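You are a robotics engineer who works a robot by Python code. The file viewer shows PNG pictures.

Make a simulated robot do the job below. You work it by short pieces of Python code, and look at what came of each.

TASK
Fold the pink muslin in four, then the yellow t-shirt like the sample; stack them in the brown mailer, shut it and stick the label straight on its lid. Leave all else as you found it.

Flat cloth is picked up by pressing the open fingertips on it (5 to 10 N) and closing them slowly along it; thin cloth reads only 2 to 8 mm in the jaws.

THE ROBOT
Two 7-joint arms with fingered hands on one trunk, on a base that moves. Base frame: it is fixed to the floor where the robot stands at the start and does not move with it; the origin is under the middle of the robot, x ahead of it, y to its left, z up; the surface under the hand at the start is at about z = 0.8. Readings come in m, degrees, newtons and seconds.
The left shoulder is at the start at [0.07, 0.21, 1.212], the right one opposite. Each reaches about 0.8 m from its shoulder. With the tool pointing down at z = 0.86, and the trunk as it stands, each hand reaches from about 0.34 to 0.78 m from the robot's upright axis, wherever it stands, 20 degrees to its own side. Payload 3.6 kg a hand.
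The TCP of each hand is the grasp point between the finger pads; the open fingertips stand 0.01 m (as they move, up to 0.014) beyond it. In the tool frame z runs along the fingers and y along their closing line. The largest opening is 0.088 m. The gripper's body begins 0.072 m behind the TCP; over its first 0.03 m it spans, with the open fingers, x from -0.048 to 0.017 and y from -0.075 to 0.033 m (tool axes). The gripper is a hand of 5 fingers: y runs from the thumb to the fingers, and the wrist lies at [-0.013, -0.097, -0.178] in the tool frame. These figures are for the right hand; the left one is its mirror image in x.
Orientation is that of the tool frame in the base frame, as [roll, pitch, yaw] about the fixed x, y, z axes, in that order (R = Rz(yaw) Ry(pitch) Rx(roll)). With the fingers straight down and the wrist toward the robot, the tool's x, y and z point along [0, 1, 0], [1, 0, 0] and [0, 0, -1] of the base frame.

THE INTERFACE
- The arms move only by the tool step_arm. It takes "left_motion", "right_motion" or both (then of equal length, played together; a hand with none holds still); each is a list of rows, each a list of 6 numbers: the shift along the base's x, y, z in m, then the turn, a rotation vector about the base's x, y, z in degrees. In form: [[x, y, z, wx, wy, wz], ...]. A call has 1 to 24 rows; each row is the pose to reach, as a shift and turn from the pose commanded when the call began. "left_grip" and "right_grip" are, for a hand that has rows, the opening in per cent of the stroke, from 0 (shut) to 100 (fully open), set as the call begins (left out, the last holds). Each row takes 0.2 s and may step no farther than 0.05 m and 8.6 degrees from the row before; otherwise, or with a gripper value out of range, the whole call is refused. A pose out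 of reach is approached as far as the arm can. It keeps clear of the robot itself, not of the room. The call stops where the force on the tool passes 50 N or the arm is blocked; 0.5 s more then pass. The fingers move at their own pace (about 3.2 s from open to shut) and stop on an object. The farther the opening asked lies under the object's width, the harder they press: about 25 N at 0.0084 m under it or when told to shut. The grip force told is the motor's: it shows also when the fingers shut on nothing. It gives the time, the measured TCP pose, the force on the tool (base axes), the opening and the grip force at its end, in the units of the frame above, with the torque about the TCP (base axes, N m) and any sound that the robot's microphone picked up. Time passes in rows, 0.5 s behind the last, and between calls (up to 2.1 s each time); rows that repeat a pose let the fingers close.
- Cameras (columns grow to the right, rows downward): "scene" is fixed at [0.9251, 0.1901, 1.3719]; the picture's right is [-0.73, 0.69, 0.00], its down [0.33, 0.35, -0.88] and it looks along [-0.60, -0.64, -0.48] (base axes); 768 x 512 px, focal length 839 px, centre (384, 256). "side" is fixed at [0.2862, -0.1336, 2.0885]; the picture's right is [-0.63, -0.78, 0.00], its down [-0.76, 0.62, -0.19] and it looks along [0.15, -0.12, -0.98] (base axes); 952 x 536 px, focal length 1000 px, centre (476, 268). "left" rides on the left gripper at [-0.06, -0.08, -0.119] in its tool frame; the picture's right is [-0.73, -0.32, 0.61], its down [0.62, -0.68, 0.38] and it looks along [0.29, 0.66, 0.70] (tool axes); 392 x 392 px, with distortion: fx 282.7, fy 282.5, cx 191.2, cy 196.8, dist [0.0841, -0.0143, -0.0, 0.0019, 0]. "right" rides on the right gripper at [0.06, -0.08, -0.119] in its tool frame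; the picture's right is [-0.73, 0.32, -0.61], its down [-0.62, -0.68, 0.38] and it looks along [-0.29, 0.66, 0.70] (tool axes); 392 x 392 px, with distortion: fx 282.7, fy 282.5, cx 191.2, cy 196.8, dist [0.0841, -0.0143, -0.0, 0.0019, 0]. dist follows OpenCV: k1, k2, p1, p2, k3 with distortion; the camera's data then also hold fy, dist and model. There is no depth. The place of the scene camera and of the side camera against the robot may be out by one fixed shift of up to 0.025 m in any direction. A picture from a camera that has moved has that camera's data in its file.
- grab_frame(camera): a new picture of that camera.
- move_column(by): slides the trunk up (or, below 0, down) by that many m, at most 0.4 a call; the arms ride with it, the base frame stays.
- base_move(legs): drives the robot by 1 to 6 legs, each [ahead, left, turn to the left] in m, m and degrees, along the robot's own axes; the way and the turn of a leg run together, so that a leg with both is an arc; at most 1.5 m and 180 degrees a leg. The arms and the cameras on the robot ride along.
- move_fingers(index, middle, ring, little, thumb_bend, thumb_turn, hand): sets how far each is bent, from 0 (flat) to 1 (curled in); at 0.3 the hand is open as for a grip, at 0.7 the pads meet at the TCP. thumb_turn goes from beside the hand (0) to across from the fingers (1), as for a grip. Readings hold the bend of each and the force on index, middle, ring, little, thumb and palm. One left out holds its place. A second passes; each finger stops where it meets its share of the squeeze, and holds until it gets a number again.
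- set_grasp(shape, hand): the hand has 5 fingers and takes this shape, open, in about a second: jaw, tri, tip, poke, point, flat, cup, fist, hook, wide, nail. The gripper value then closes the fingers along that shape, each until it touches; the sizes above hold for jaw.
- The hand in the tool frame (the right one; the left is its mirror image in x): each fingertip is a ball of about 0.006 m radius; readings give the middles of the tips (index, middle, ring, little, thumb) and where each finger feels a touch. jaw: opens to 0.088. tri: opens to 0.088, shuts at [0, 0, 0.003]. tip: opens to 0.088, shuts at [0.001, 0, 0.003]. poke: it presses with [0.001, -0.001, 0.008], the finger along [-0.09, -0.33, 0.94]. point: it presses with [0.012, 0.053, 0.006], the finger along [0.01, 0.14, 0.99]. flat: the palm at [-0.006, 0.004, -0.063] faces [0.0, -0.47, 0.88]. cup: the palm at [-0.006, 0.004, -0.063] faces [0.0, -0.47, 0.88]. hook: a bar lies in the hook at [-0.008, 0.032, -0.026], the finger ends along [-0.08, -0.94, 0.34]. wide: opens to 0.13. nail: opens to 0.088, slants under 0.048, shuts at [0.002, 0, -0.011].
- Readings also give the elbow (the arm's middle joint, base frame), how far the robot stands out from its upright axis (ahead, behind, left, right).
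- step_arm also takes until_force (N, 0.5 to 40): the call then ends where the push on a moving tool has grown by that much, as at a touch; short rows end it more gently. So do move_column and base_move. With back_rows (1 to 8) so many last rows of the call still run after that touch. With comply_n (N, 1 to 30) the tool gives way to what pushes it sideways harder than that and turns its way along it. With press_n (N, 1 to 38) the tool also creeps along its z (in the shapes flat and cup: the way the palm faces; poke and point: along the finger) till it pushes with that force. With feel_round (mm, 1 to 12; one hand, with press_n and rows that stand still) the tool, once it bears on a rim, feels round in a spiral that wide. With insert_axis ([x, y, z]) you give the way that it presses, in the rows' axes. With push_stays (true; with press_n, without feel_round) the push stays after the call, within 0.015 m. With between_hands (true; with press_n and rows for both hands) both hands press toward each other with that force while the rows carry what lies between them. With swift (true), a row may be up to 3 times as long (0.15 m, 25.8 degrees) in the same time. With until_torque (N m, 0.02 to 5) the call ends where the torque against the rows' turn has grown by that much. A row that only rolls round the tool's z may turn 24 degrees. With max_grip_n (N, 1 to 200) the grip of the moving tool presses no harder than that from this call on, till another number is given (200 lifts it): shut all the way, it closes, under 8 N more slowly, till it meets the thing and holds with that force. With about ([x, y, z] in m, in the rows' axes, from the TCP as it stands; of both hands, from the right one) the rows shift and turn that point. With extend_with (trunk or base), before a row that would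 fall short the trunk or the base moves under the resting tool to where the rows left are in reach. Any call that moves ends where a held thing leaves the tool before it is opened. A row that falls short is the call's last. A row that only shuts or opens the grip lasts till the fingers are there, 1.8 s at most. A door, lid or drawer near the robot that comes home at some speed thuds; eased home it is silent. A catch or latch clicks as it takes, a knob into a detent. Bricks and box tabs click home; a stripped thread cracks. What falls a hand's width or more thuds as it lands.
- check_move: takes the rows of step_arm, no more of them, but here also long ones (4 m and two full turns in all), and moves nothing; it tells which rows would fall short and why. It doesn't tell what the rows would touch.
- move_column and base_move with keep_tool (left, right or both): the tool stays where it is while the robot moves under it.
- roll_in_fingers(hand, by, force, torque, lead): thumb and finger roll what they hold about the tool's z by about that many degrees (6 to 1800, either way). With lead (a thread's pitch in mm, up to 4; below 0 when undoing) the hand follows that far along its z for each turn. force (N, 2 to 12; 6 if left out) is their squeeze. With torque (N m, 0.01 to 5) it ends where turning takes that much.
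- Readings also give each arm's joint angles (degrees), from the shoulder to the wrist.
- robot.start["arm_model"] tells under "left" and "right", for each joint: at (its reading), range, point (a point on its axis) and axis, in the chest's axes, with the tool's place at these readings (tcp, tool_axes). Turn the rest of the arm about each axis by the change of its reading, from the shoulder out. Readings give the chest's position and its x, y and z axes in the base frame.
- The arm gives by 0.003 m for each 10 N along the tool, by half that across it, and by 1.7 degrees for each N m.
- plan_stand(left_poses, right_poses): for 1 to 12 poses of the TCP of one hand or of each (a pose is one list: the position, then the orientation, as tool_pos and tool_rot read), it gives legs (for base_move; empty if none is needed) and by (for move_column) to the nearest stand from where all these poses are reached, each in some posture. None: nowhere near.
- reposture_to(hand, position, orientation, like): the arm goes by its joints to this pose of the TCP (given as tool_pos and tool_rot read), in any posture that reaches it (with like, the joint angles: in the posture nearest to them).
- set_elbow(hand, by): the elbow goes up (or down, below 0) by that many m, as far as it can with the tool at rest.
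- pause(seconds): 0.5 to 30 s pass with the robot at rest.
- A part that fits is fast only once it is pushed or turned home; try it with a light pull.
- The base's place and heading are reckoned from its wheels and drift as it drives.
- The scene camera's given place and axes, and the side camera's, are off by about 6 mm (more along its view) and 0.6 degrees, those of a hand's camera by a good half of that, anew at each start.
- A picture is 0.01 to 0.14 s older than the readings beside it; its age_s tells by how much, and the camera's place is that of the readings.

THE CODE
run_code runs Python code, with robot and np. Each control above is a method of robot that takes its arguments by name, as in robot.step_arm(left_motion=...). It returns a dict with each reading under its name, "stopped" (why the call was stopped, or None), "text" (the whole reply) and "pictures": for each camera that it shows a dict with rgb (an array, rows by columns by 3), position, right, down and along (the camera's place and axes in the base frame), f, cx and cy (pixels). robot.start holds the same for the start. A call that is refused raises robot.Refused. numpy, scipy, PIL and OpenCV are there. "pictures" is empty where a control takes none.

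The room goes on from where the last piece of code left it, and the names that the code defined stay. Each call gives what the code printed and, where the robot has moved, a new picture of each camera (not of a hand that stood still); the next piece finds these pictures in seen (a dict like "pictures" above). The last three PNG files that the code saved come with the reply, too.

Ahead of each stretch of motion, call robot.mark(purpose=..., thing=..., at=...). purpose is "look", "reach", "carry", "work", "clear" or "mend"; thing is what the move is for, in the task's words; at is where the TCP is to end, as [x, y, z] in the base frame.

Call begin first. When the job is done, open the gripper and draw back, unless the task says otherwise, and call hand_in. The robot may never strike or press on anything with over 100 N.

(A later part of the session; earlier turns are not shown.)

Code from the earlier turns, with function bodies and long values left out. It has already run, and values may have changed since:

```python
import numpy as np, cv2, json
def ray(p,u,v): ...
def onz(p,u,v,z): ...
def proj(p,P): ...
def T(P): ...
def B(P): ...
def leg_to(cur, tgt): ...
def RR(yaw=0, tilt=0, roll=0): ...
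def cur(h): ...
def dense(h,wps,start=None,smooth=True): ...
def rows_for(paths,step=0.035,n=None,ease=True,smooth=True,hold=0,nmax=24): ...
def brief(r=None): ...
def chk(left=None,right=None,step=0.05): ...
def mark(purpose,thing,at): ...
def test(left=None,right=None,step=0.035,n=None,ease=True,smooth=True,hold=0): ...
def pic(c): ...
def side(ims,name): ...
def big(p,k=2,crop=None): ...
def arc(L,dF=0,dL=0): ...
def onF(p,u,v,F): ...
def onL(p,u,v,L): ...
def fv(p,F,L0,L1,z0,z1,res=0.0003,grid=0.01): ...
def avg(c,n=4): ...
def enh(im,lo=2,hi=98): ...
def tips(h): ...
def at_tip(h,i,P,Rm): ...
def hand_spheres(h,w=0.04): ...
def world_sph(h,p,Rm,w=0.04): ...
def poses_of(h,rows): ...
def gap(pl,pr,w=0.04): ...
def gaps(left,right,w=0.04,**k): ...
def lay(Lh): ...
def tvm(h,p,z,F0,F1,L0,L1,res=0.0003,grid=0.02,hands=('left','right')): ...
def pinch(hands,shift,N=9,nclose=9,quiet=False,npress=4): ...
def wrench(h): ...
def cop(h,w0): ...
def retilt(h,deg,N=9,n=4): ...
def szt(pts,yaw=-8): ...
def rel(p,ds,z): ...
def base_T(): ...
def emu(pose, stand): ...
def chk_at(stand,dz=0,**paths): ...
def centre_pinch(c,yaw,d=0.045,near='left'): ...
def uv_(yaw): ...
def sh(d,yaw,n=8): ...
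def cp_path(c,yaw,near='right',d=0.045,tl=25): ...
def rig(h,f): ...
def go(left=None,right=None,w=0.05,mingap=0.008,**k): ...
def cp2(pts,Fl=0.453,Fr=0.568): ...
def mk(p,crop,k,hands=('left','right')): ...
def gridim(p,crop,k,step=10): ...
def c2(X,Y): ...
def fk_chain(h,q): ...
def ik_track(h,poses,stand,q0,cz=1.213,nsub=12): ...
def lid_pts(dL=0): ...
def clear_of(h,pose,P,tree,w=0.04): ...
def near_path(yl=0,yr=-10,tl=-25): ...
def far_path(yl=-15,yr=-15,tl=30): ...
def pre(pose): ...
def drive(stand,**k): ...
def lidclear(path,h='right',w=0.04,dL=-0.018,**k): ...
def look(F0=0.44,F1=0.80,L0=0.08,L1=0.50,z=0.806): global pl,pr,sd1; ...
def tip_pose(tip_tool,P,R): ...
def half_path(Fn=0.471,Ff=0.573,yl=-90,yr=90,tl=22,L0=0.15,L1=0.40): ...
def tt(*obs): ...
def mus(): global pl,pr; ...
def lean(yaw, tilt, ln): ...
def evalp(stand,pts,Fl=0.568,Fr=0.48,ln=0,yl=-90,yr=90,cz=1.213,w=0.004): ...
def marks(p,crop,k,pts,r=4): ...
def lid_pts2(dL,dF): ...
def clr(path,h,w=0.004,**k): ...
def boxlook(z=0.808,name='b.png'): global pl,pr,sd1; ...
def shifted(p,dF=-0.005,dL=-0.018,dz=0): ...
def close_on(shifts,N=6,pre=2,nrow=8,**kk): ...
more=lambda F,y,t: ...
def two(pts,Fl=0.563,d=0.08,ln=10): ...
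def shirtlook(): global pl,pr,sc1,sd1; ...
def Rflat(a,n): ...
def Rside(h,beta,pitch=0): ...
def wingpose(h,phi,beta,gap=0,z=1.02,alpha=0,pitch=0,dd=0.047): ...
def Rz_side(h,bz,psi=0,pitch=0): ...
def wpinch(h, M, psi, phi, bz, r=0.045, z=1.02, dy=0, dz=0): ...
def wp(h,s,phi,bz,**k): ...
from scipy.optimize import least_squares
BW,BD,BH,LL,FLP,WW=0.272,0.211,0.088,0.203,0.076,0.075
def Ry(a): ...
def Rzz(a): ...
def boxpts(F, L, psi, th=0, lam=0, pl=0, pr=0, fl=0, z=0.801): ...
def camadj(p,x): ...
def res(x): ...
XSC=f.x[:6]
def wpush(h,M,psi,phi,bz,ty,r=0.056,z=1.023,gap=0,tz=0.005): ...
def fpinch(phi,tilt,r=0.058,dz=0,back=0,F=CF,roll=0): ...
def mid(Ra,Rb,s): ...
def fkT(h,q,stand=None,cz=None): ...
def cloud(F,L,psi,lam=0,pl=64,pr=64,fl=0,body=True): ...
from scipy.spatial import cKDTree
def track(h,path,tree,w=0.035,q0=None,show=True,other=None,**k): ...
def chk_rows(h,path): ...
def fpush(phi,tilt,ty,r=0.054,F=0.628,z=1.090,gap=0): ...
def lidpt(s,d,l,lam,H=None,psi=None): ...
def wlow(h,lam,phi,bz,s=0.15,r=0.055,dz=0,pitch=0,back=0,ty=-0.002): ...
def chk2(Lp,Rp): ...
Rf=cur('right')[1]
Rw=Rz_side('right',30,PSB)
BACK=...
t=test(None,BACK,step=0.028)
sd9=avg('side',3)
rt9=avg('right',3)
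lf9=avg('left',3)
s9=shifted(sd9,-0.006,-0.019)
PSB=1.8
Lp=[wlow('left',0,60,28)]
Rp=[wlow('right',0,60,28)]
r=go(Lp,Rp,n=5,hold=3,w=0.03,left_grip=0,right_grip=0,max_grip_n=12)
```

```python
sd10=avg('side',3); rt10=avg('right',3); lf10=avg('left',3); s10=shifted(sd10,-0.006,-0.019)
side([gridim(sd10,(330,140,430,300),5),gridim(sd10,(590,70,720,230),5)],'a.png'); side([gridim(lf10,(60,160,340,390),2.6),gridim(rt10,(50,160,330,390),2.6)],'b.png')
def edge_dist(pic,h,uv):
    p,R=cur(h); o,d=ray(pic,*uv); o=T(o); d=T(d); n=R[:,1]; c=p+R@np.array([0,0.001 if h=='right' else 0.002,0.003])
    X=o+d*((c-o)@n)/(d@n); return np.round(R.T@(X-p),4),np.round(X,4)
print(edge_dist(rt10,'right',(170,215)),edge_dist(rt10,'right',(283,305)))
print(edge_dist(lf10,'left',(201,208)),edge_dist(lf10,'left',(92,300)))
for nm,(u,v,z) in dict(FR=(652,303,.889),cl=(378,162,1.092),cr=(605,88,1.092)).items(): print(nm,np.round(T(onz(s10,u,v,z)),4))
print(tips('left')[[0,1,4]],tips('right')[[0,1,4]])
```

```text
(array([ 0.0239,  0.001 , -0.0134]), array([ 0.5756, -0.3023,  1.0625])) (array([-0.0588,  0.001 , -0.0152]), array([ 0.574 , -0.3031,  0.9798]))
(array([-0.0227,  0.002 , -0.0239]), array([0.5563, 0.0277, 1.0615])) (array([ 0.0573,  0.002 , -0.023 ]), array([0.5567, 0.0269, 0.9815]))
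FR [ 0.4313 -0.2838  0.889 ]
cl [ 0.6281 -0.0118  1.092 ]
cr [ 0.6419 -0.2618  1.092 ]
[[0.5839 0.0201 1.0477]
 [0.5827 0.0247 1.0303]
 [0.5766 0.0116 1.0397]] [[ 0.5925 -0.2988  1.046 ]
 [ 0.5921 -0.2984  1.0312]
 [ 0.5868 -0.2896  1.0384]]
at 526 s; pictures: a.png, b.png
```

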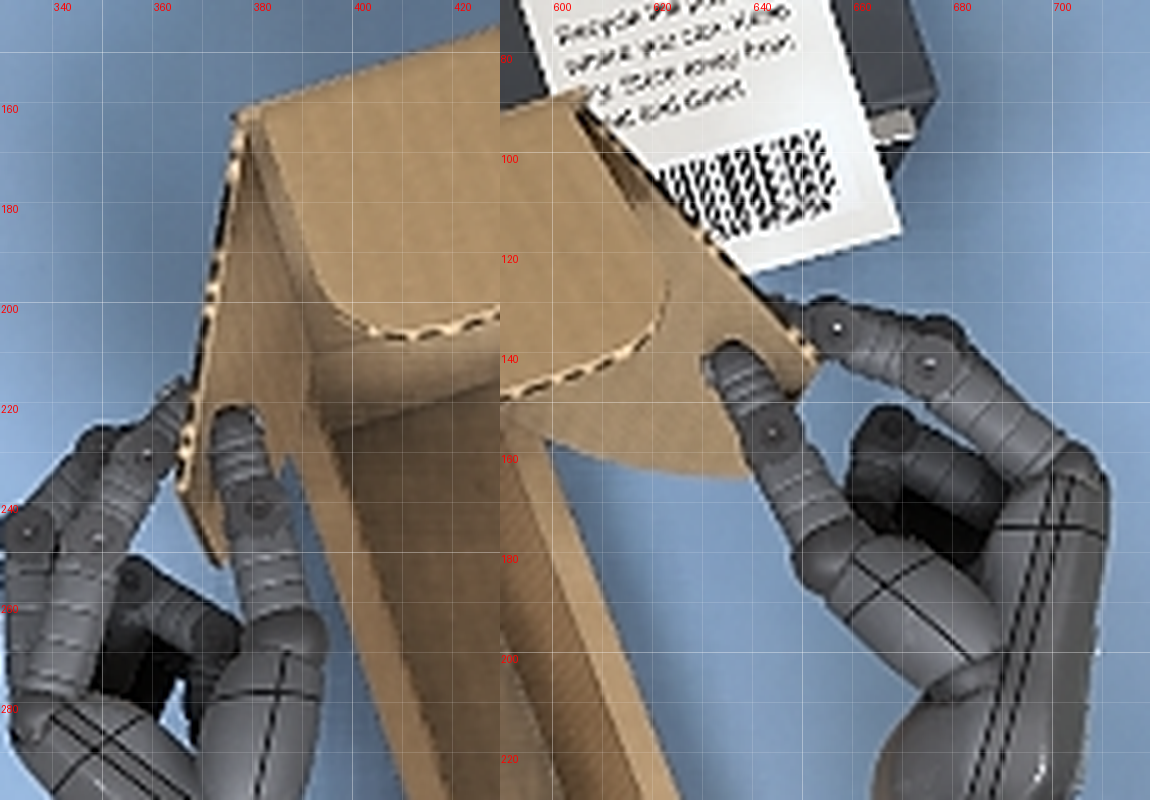

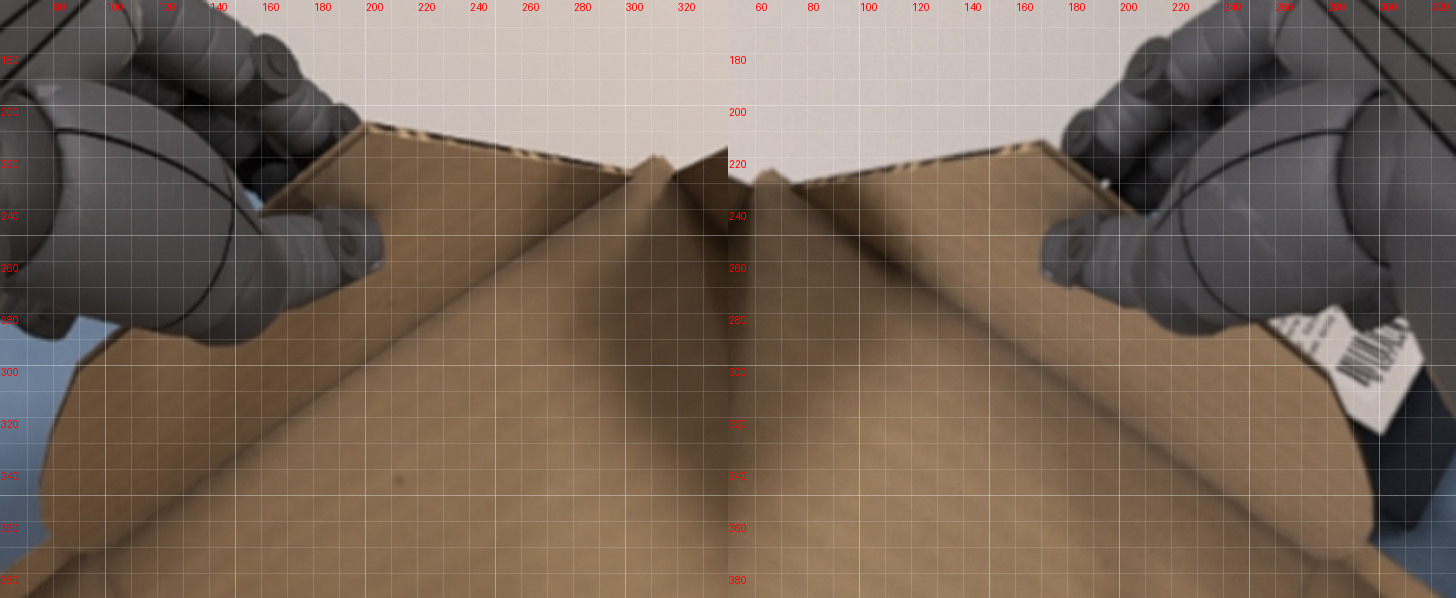

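```python
PSB=2.2; HB=np.array([0.633,-0.138,0.889])
seq=[(0,78,21,-0.0005),(2,96,19,-0.001),(9,97,19,-0.003),(17,97,19,-0.003)]
Lp=[wlow('left',a,b,c,dz=d,ty=0.001) for a,b,c,d in seq]; Rp=[wlow('right',a,b,c,dz=d,ty=0.001) for a,b,c,d in seq]
t=test(Lp,Rp,n=14); print(t[1:]); assert t[1]
mark('work','brown mailer',Rp[-1][0])
r=go(Lp,Rp,n=14,w=0.004,until_force=25)
print(r.get('left_touch'),r.get('right_touch'))
```

```text
(True, ['every row is in reach'])
t 530.3 stopped None base [-0.0007 -0.1424] -0.6313685140804637 chest z 1.2138
left [ 0.5284 -0.0241  1.0163] yaw -80.1 tilt 153.6 roll -89.6 F [ 2.8  6.  10.1] w 0.0038 g 11.9 ff [14.6, 0.0, 0.0, 0.1, 9.9, 0.0] q [7.3, 15.4, -39.0, 117.1, 116.7, 68.0, -23.6]
right [ 0.5378 -0.2609  1.0155] yaw 92.4 tilt 161.8 roll 89.4 F [-1.  -6.1  4.9] w 0.0003 g 11.5 ff [12.1, 7.6, 0.0, 0.0, 14.6, 0.0] q [7.5, 15.1, -37.4, 115.9, -60.6, -61.8, 155.7]
["left joints allow a turn about the tool's z of: [290.0, -60.0]", "right joints allow a turn about the tool's z of: [70.0, -310.0]", 'stops so far: 4, the hardest at 75 N']
[[-0.0057, 0.0066, 0.0062], None, None, None, [-0.0005, -0.0041, -0.0076]] [[0.0098, 0.0026, 0.0044], [-0.0064, 0.0052, 0.0081], None, None, [0.0001, -0.0049, -0.0059]]
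at 530 s; pictures: scene, right, left, side
```

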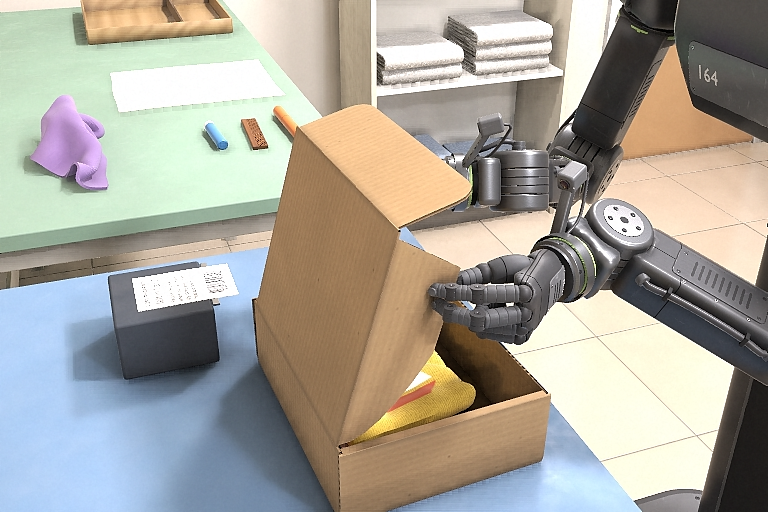

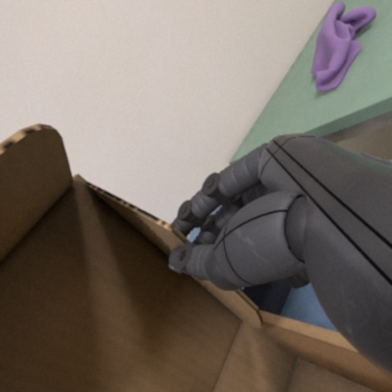

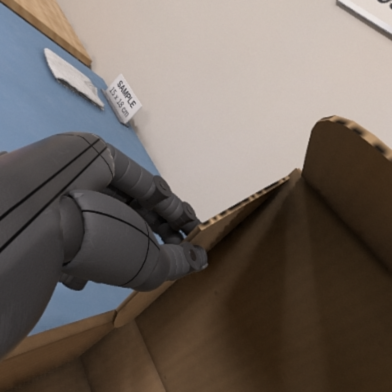

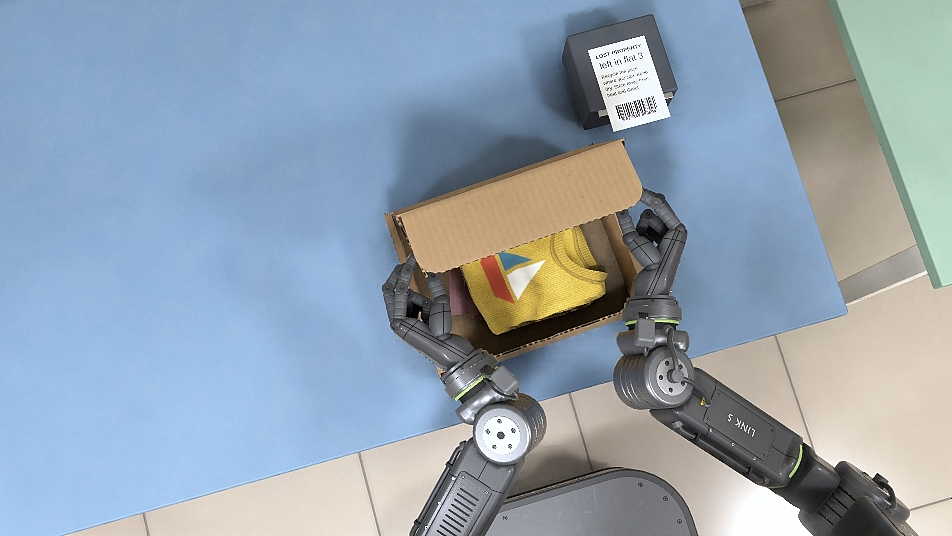

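```python
sd11=avg('side',3); rt11=avg('right',4); lf11=avg('left',4); sc11=avg('scene',3); s11=shifted(sd11,-0.006,-0.019)
def gam(p,g=0.6):
    q=dict(p); q['rgb']=np.uint8(255*(np.asarray(p['rgb'])/255.)**g); return q
side([gridim(gam(lf11),(50,150,320,392),3),gridim(gam(rt11),(60,150,330,392),3)],'b.png')
side([gridim(sd11,(370,190,470,340),5),gridim(sd11,(580,125,700,275),5),gridim(sc11,(320,330,440,480),5)],'a.png')
print(tips('left')[[0,1,4]],tips('right')[[0,1,4]])
```

```text
[[ 0.5348 -0.0169  1.0221]
 [ 0.5327 -0.0139  1.0079]
 [ 0.5288 -0.0299  1.0162]] [[ 0.5428 -0.2658  1.023 ]
 [ 0.543  -0.266   1.0063]
 [ 0.5388 -0.254   1.0147]]
at 530 s; pictures: b.png, a.png
```

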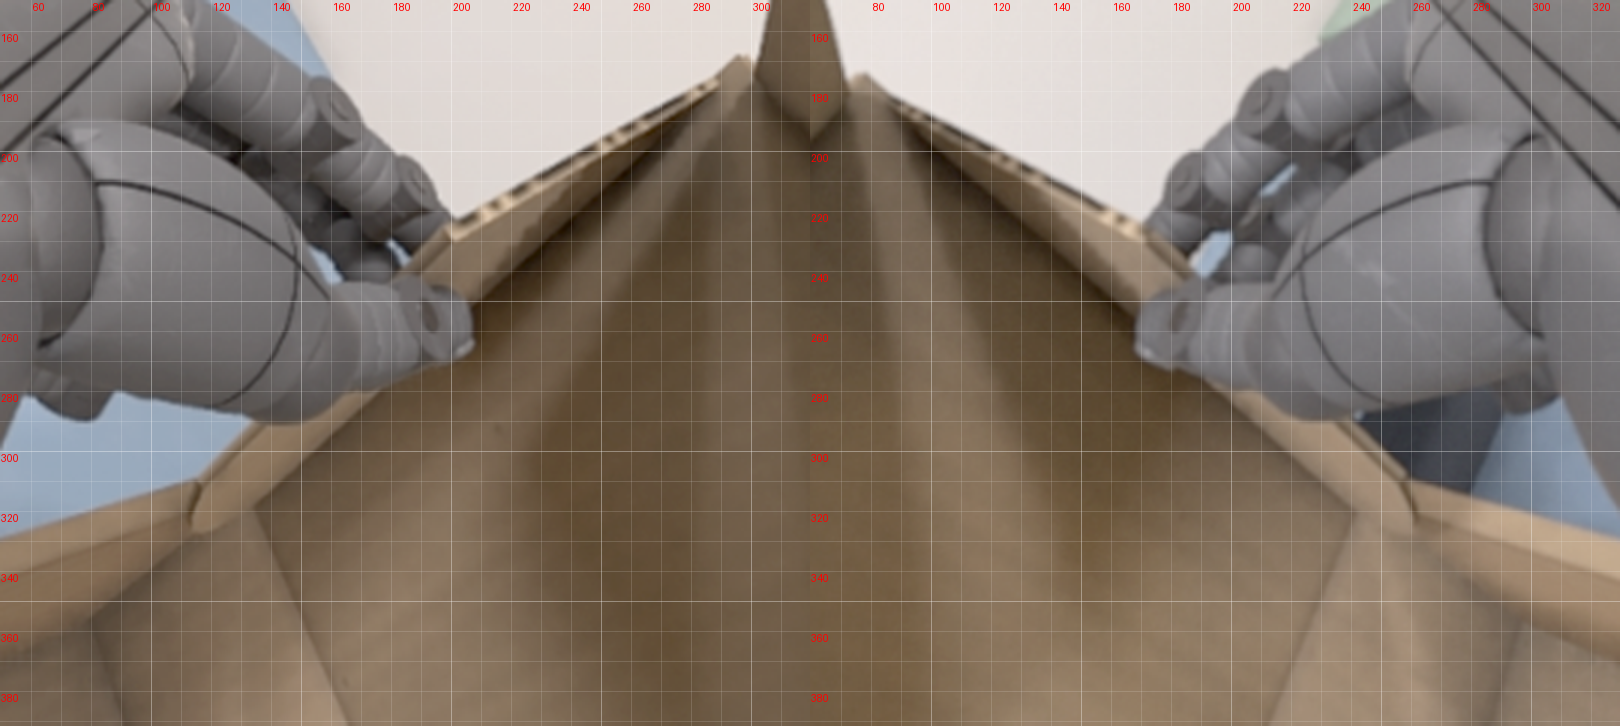

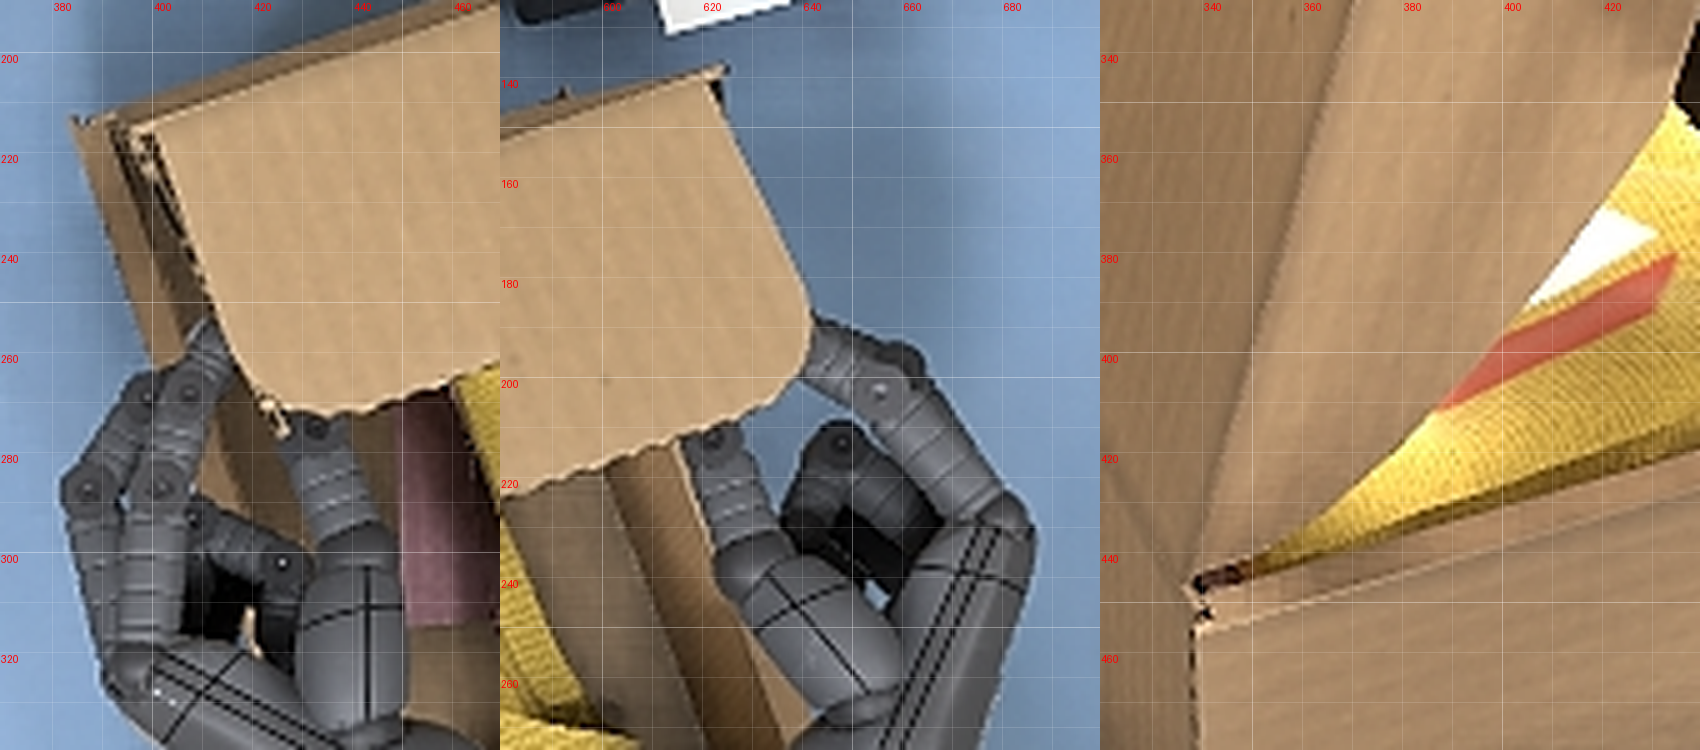

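```python
c11=camadj(sc11,XSC)
def onplane(pic,u,v,P,n):
    o,d=ray(pic,u,v); o=T(o); d=T(d); return o+d*((np.array(P)-o)@n)/(d@n)
nL=Rzz(PSB)@np.array([0,1,0.])
Hl=lidpt(0,0,0.1245,0)
pts=[onplane(c11,u,v,Hl,nL) for u,v in ((338,444),(354,440),(372,427),(390,409),(410,383),(432,355),(459,268),(400,238),(398,229))]
for p in pts: print(np.round(p,4))
e=pts[-1]-pts[0]; lam=np.degrees(np.arctan2(-e[0],e[2])); print('lam',lam,np.linalg.norm(e))
for p in pts:
    q=Ry(lam)@(p-pts[0]); print('s %.4f d %.4f'%(q[2],-q[0]), 'enters at %.0f'%np.degrees(np.arctan2(q[2]+pts[0][2]-0.889,-q[0])))
print('rim',[np.round(onplane(c11,u,v,Hl,nL),4) for u,v in ((345,446),(430,419))])
for nm,(u,v,z) in dict(cl=(398,216,1.086),cr=(625,138.5,1.086),RL=(384,214,.889)).items(): print(nm,np.round(T(onz(s11,u,v,z)),4))
```

```text
[ 0.623  -0.0138  0.8875]
[ 0.6082 -0.0144  0.8872]
[ 0.5914 -0.015   0.8964]
[ 0.5744 -0.0157  0.9113]
[ 0.5559 -0.0164  0.9343]
[ 0.5357 -0.0171  0.9586]
[ 0.5141 -0.018   1.0402]
[ 0.5672 -0.0159  1.0783]
[ 0.569  -0.0159  1.0865]
lam 15.189488355410559 0.20627370138790085
s 0.0000 d -0.0000 enters at -90
s 0.0036 d 0.0143 enters at 8
s 0.0169 d 0.0282 enters at 29
s 0.0357 d 0.0406 enters at 40
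s 0.0627 d 0.0525 enters at 49
s 0.0915 d 0.0656 enters at 54
s 0.1759 d 0.0651 enters at 70
s 0.1988 d 0.0039 enters at 89
s 0.2063 d 0.0000 enters at 90
rim [array([ 0.6167, -0.014 ,  0.8831]), array([ 0.5353, -0.0172,  0.888 ])]
cl [ 0.5685 -0.017   1.086 ]
cr [ 0.585  -0.2671  1.086 ]
RL [0.6264 0.0011 0.889 ]
at 530 s; pictures: none, as the robot has not moved
```

```python
def cloud2(lam,fl,H=None,psi=None,wings=True):
    H=HB if H is None else H; psi=PSB if psi is None else psi; Q=Rzz(psi); body=[]; lid=[]; flap=[]
    for z in np.arange(-0.088,1e-6,0.011):
        for f_ in np.arange(-0.2095,0.002,0.004):
            for l in (0.136,0.130,0.124,-0.136,-0.130,-0.124): body.append([f_,l,z])
        for l in np.arange(-0.136,0.137,0.004): body.append([0.002,l,z]); body.append([-0.2095,l,z])
    Ql=Ry(-lam)
    for l in np.arange(-0.1245,0.125,0.00415):
        for s_ in np.arange(0,LL,0.004): lid.append(Ql@np.array([0,l,s_]))
        if abs(l)<0.121:
            for s_ in np.arange(0,FLP+0.001,0.004): flap.append(Ql@(np.array([0,l,LL])+Ry(-fl)@np.array([0,0,s_])))
    return [cKDTree(H+np.array(x)@Q.T) for x in (body,lid,flap)]
def sphclear(h,pose,trees,w=0.004):
    s,rad=world_sph(h,np.array(pose[0]),pose[1],w); out=[]
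    for t_ in trees:
        d=t_.query(s)[0]-rad; out.append((round(float(d.min()),3),int(d.argmin())))
    return out
HB=np.array([0.632,-0.138,0.889])
for lam,pitch in ((36,0),(45,0),(45,6),(52,6),(52,12),(57,8),(57,14)):
    tr_=cloud2(lam,55); print(lam,pitch,[sphclear(h,wlow(h,lam,96,19,pitch=pitch,ty=0.001),tr_) for h in ('left',)],np.round(wlow('left',lam,96,19,pitch=pitch)[0],3))
for bz in (19,24):
    seq=[(25,97,19,0),(36,97,bz,2),(46,96,bz,7),(56,96,bz,12)]
    Lp=[wlow('left',a,b,c,pitch=d,ty=0.001) for a,b,c,d in seq]; Rp=[wlow('right',a,b,c,pitch=d,ty=0.001) for a,b,c,d in seq]
    print(test(Lp,Rp,n=14)[1:])
```

```text
36 0 [[(0.041, 5), (0.043, 16), (0.056, 29)]] [ 0.493 -0.022  0.978]
45 0 [[(0.02, 6), (0.043, 16), (0.044, 29)]] [ 0.481 -0.022  0.956]
45 6 [[(0.025, 27), (0.043, 16), (0.036, 29)]] [ 0.481 -0.022  0.957]
52 6 [[(0.007, 28), (0.043, 16), (0.026, 29)]] [ 0.473 -0.022  0.938]
52 12 [[(0.009, 28), (0.043, 16), (0.018, 29)]] [ 0.473 -0.022  0.939]
57 8 [[(-0.005, 28), (0.043, 16), (0.017, 29)]] [ 0.47  -0.023  0.925]
57 14 [[(-0.004, 28), (0.043, 16), (0.009, 11)]] [ 0.47  -0.023  0.925]
(True, ['every row is in reach'])
(True, ['every row is in reach'])
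at 530 s; pictures: scene, side
```

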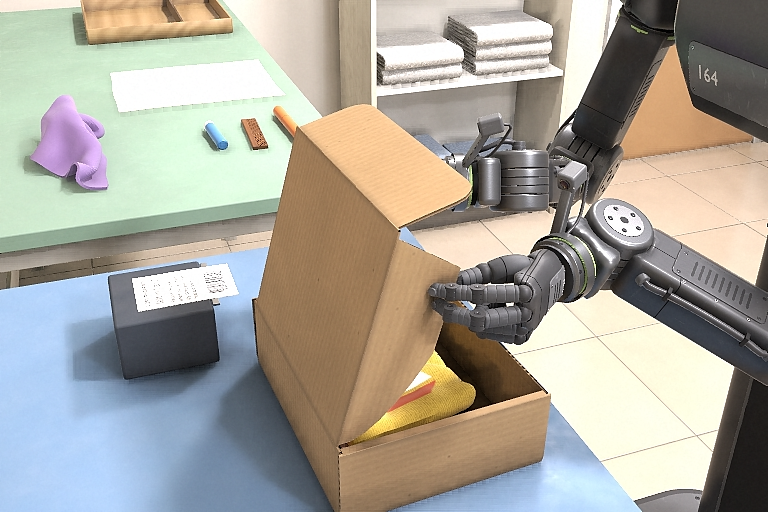

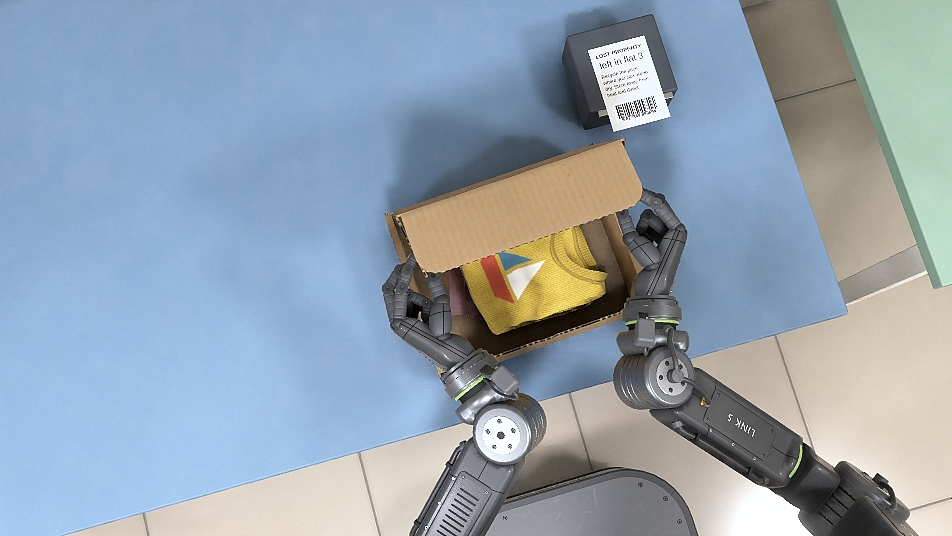

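```python
HB=np.array([0.633,-0.139,0.889]); PSB=2.6
seq=[(26,97,19,0),(38,97,20,3)]
kw=dict(ty=0.001,s=0.147,r=0.058,dz=-0.0015)
Lp=[wlow('left',a,b,c,pitch=d,**kw) for a,b,c,d in seq]; Rp=[wlow('right',a,b,c,pitch=d,**kw) for a,b,c,d in seq]
print(wlow('left',16,97,19,**kw)[0],wlow('right',16,97,19,**kw)[0])
t=test(Lp,Rp,n=8); print(t[1:]); assert t[1]
mark('work','brown mailer',Rp[-1][0])
r=go(Lp,Rp,n=8,w=0.004,until_force=15)
print(r.get('left_touch'),r.get('right_touch'))
rt12=avg('right',3); lf12=avg('left',3)
side([gridim(gam(lf12),(50,130,340,392),2.8),gridim(gam(rt12),(40,130,330,392),2.8)],'b.png')
```

```text
[ 0.5288 -0.0261  1.0129] [ 0.5394 -0.2608  1.0129]
(True, ['every row is in reach'])
t 533.5 stopped None base [-0.0007 -0.1424] -0.6313685140804637 chest z 1.2137
left [ 0.4888 -0.0274  0.9677] yaw 93.7 tilt -21.1 roll -87.2 F [3.6 6.6 8.1] w 0.0045 g 12.1 ff [14.2, 0.1, 0.0, 0.1, 10.3, 0.0] q [-2.6, 15.2, -38.9, 118.0, 111.2, 65.2, -19.8]
right [ 0.4993 -0.2629  0.9675] yaw -89.8 tilt -22.4 roll 86.9 F [-1.1 -5.8  3.6] w 0.0 g 12.1 ff [12.1, 7.7, 0.0, 0.1, 15.1, 0.0] q [-0.1, 19.2, -39.3, 118.1, -62.6, -61.1, 160.2]
["left joints allow a turn about the tool's z of: [290.0, -60.0]", "right joints allow a turn about the tool's z of: [90.0, -270.0]", 'stops so far: 4, the hardest at 75 N']
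[[-0.0066, 0.0074, 0.0064], None, None, None, [0.001, -0.0038, -0.0067]] [[0.0067, 0.0045, 0.0049], [-0.0049, 0.0044, 0.0085], None, None, [0.0005, -0.0062, -0.007]]
at 533 s; pictures: scene, right, left, side, b.png
```

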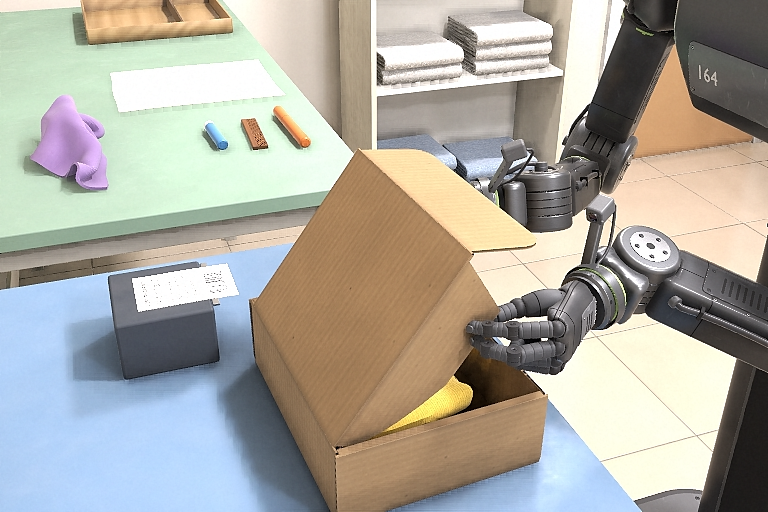

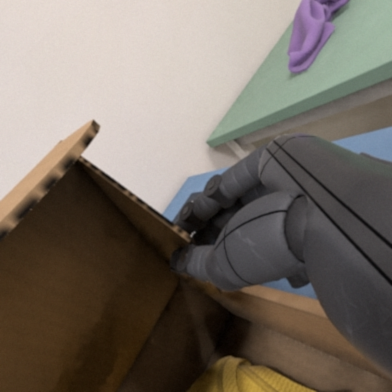

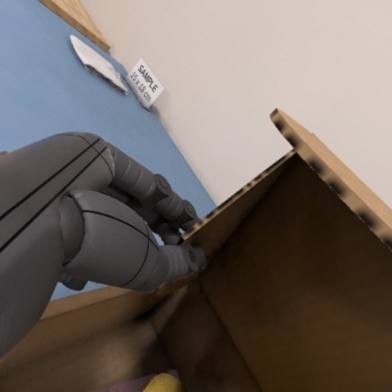

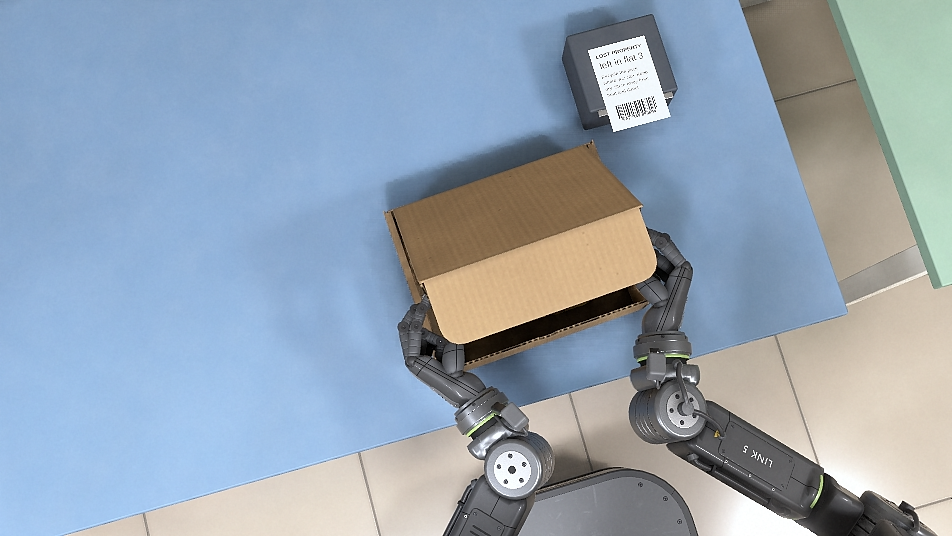

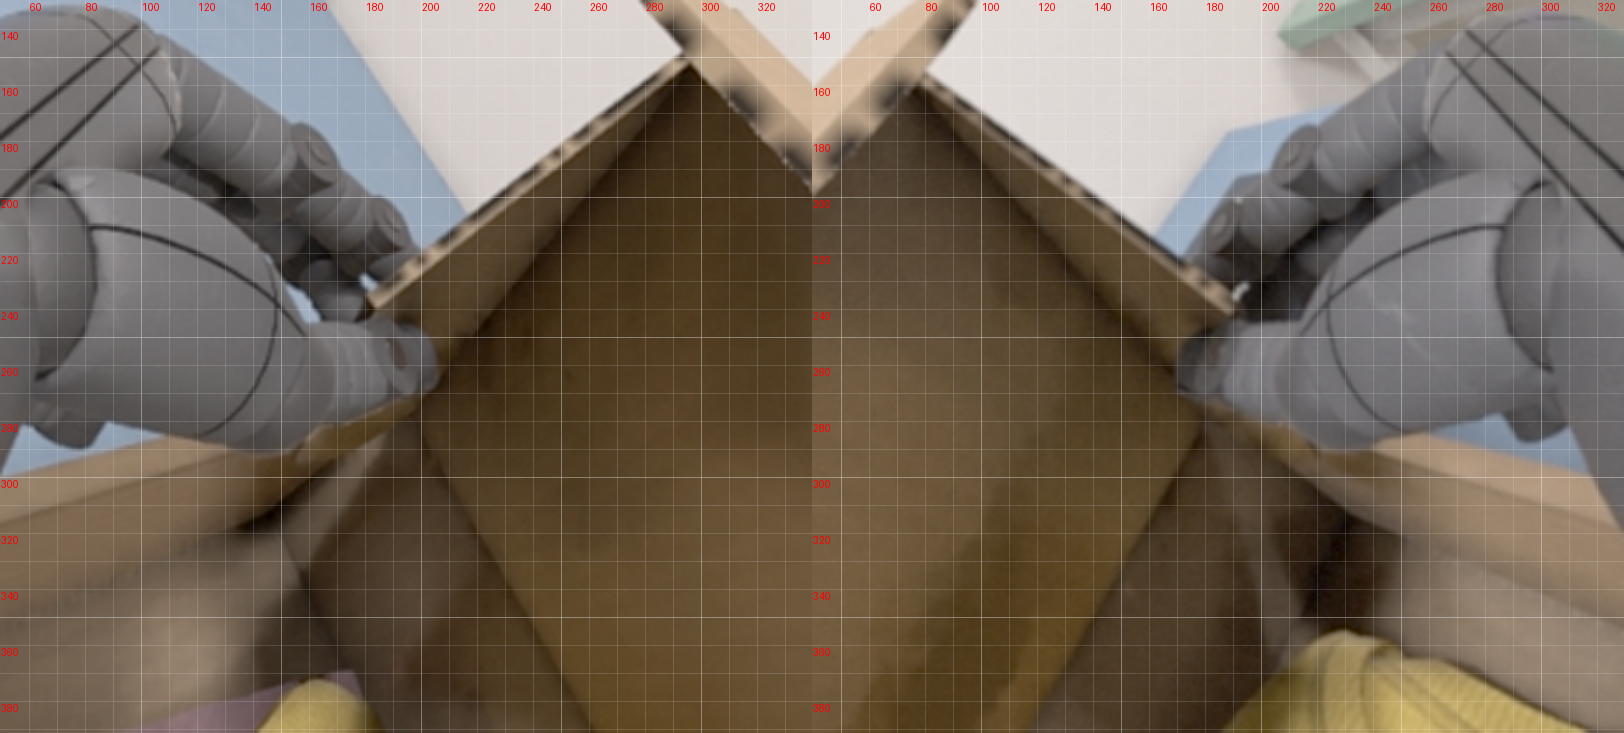

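```python
HB=np.array([0.634,-0.139,0.889]); PSB=2.6
seq=[(46,96,21,6),(53,96,22,9)]
kw=dict(ty=0.001,s=0.147,r=0.058,dz=-0.001)
Lp=[wlow('left',a,b,c,pitch=d,**kw) for a,b,c,d in seq]; Rp=[wlow('right',a,b,c,pitch=d,**kw) for a,b,c,d in seq]
t=test(Lp,Rp,n=6); print(t[1:]); assert t[1]
mark('work','brown mailer',Rp[-1][0])
r=go(Lp,Rp,n=6,w=0.004,until_force=10)
print(r.get('left_touch'),r.get('right_touch'))
sd13=avg('side',4); sc13=avg('scene',4); s13=shifted(sd13,-0.006,-0.019); c13=camadj(sc13,XSC)
side([gridim(sd13,(360,120,720,420),3)],'a.png'); side([gridim(sc13,(230,150,640,512),3)],'b.png')
```

```text
(True, ['every row is in reach'])
t 535.6 stopped None base [-0.0007 -0.1424] -0.6313685140804637 chest z 1.2138
left [ 0.4733 -0.0277  0.9307] yaw 91.6 tilt -20.8 roll -81.2 F [2.1 3.9 8.7] w 0.0058 g 12.3 ff [13.0, 0.0, 0.1, 0.0, 11.1, 0.0] q [-6.0, 16.6, -39.0, 117.9, 114.9, 64.5, -20.7]
right [ 0.4843 -0.2635  0.9313] yaw -86.1 tilt -20.8 roll 81.2 F [-0.7 -3.6  2.8] w 0.0016 g 11.4 ff [10.3, 7.8, 0.1, 0.1, 18.1, 0.0] q [-3.5, 20.9, -39.1, 118.0, -59.1, -59.8, 159.1]
["left joints allow a turn about the tool's z of: [300.0, -60.0]", "right joints allow a turn about the tool's z of: [80.0, -280.0]", 'stops so far: 4, the hardest at 75 N']
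[[-0.0072, 0.0067, 0.0064], None, None, None, [-0.0023, -0.0075, -0.016]] [[0.0091, 0.0043, 0.0043], [-0.0078, 0.0041, 0.0084], None, None, [0.0017, -0.0097, -0.0147]]
at 536 s; pictures: scene, right, left, side, a.png, b.png
```

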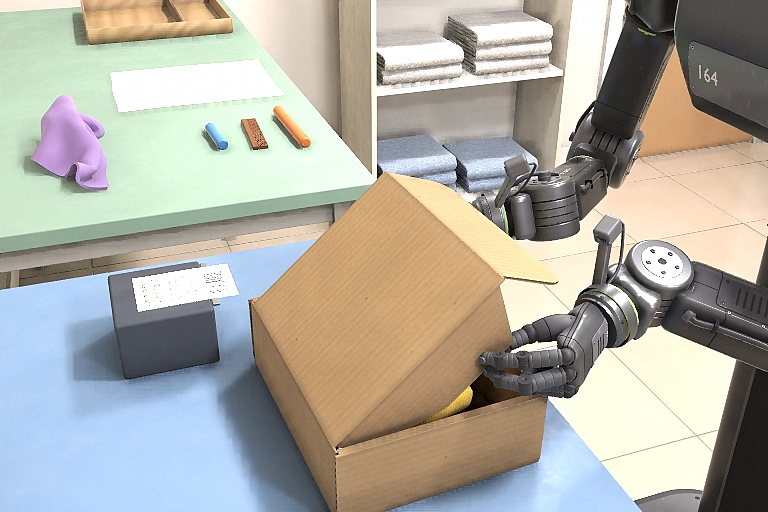

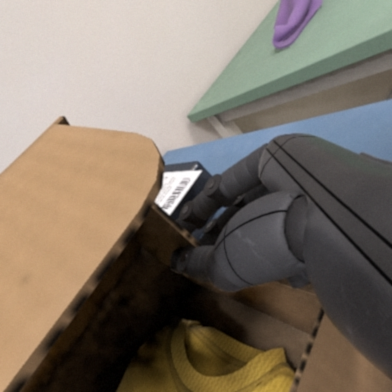

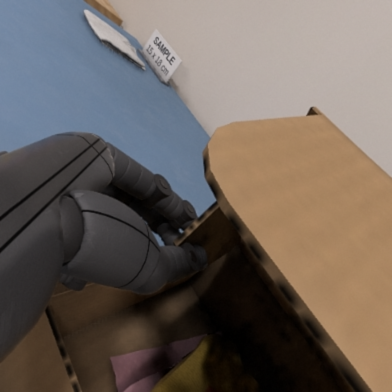

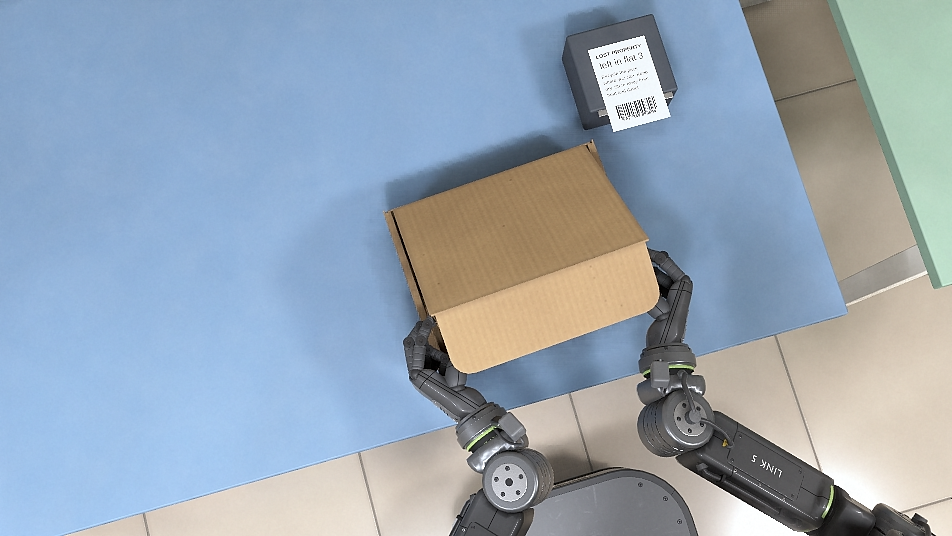

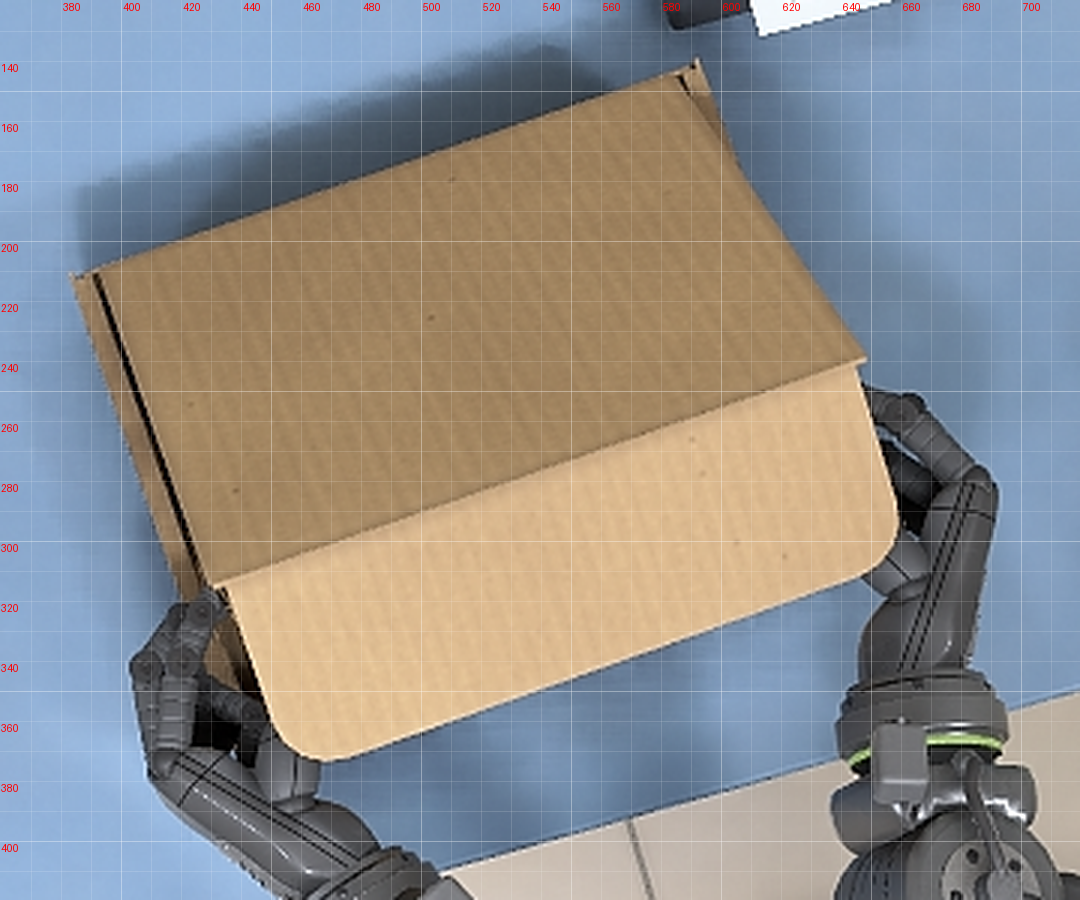

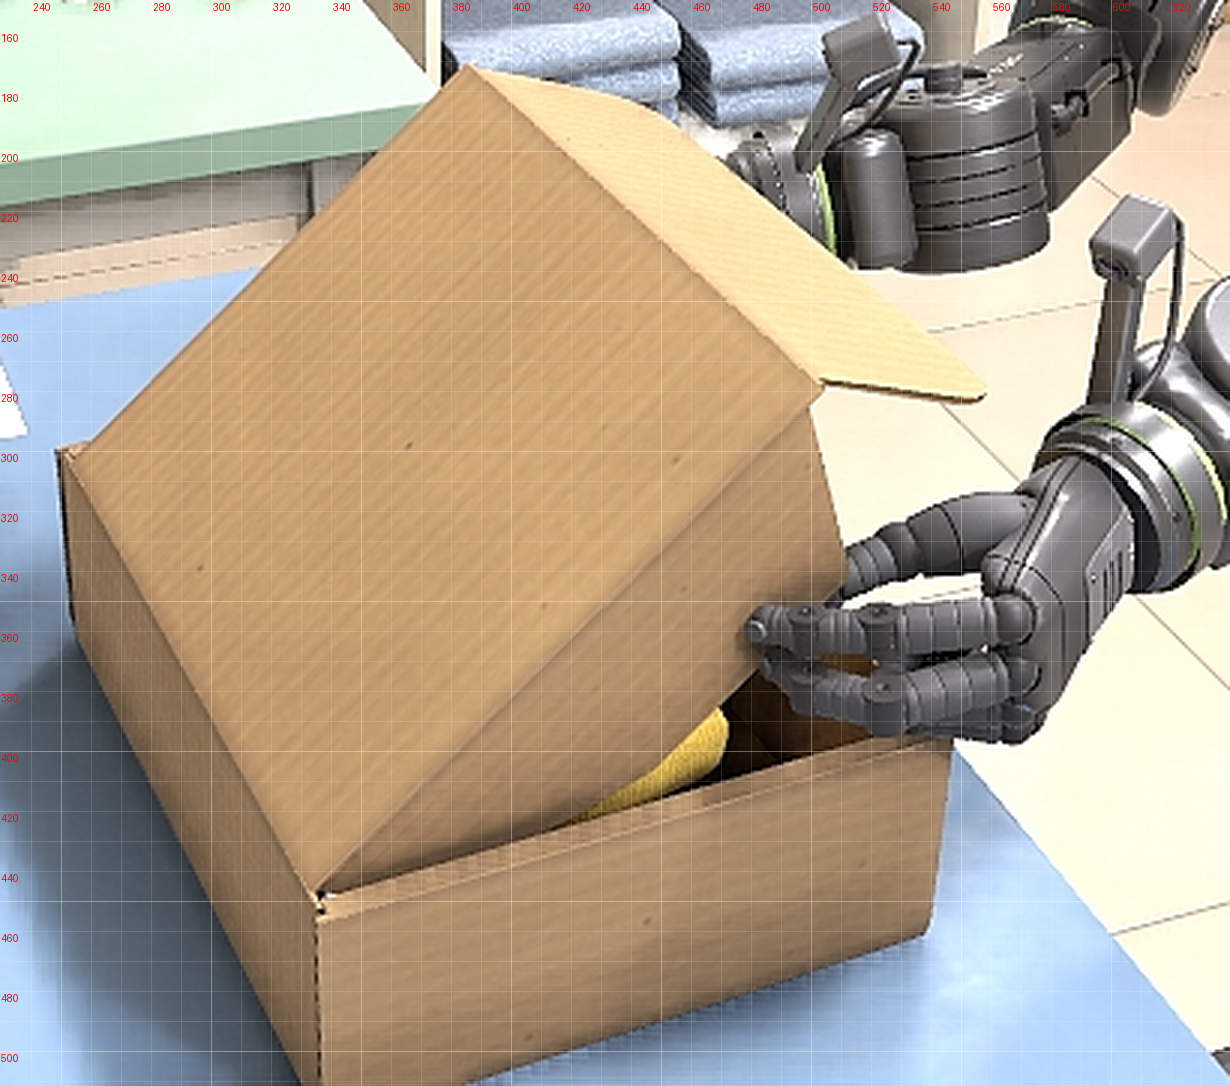

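```python
def model(x):
    F,L,psi,lam,fl,ll,flp=x; H=np.array([F,L,0.889]); Q=Rzz(psi); P={}
    for n,s in (('L',1),('R',-1)):
        P['r'+n+'t']=H+Q@[0.0015,s*0.136,0]; P['f'+n+'t']=H+Q@[-0.2095,s*0.136,0]; P['f'+n+'b']=H+Q@[-0.2095,s*0.136,-0.088]
        P['c'+n]=H+Q@Ry(-lam)@[0.0015,s*0.1235,ll]
        P['t'+n]=H+Q@Ry(-lam)@(np.array([0,s*0.098,ll])+Ry(-fl)@[0,0,flp])
    return P
osd=dict(rLt=(383,211),rRt=(592.5,139.5),cL=(428.5,315.5),cR=(648.5,239),tL=(473,373),tR=(643,313))
osc=dict(rLt=(335,456),rRt=(248.5,299.5),fLb=(539,461),cL=(504,278.5),cR=(386,171.5))
def res2(x):
    P=model(x); return np.concatenate([proj(s13,B(P[k]))-v for k,v in osd.items()]+[proj(c13,B(P[k]))-v for k,v in osc.items()]+[[(x[5]-0.203)/0.003,(x[6]-0.076)/0.003]])
f=least_squares(res2,[0.634,-0.139,2.6,50,55,0.203,0.076]); print(np.round(f.x,4),np.round(f.fun,1))
P=model(f.x); print({k:np.round(v,3).tolist() for k,v in P.items()})
print(tt((s13,428.5,315.5),(c13,504,278.5)),tt((s13,648.5,239),(c13,386,171.5)))
rt13=avg('right',3); lf13=avg('left',3)
print('cR by right cam',tt((s13,648.5,239),(rt13,63,117)),'cL by left cam',tt((s13,428.5,315.5),(lf13,312,107)))
```

```text
[ 0.637  -0.1354  3.7923 50.9911 60.3471  0.2062  0.076 ] [ 1.   0.5 -2.3  1.7  2.8 -0.6 -3.6  1.3  2.7 -0.9 -0.4  0.1  0.5 -1.
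  0.3  0.1 -1.4  3.1 -1.1 -1.2  0.5  0.6  1.1 -0. ]
{'rLt': [0.629, 0.0, 0.889], 'fLt': [0.419, -0.014, 0.889], 'fLb': [0.419, -0.014, 0.801], 'cL': [0.47, -0.023, 1.02], 'tL': [0.4, -0.053, 0.991], 'rRt': [0.647, -0.271, 0.889], 'fRt': [0.437, -0.285, 0.889], 'fRb': [0.437, -0.285, 0.801], 'cR': [0.486, -0.269, 1.02], 'tR': [0.413, -0.249, 0.991]}
(array([ 0.4701, -0.0199,  1.0204]), array([0.0002, 0.0002])) (array([ 0.486 , -0.2733,  1.0192]), array([0.0008, 0.0008]))
cR by right cam (array([ 0.4868, -0.2737,  1.0188]), array([0.0001, 0.0001])) cL by left cam (array([ 0.4691, -0.0166,  1.0172]), array([0.0034, 0.0034]))
at 536 s; pictures: none, as the robot has not moved
```

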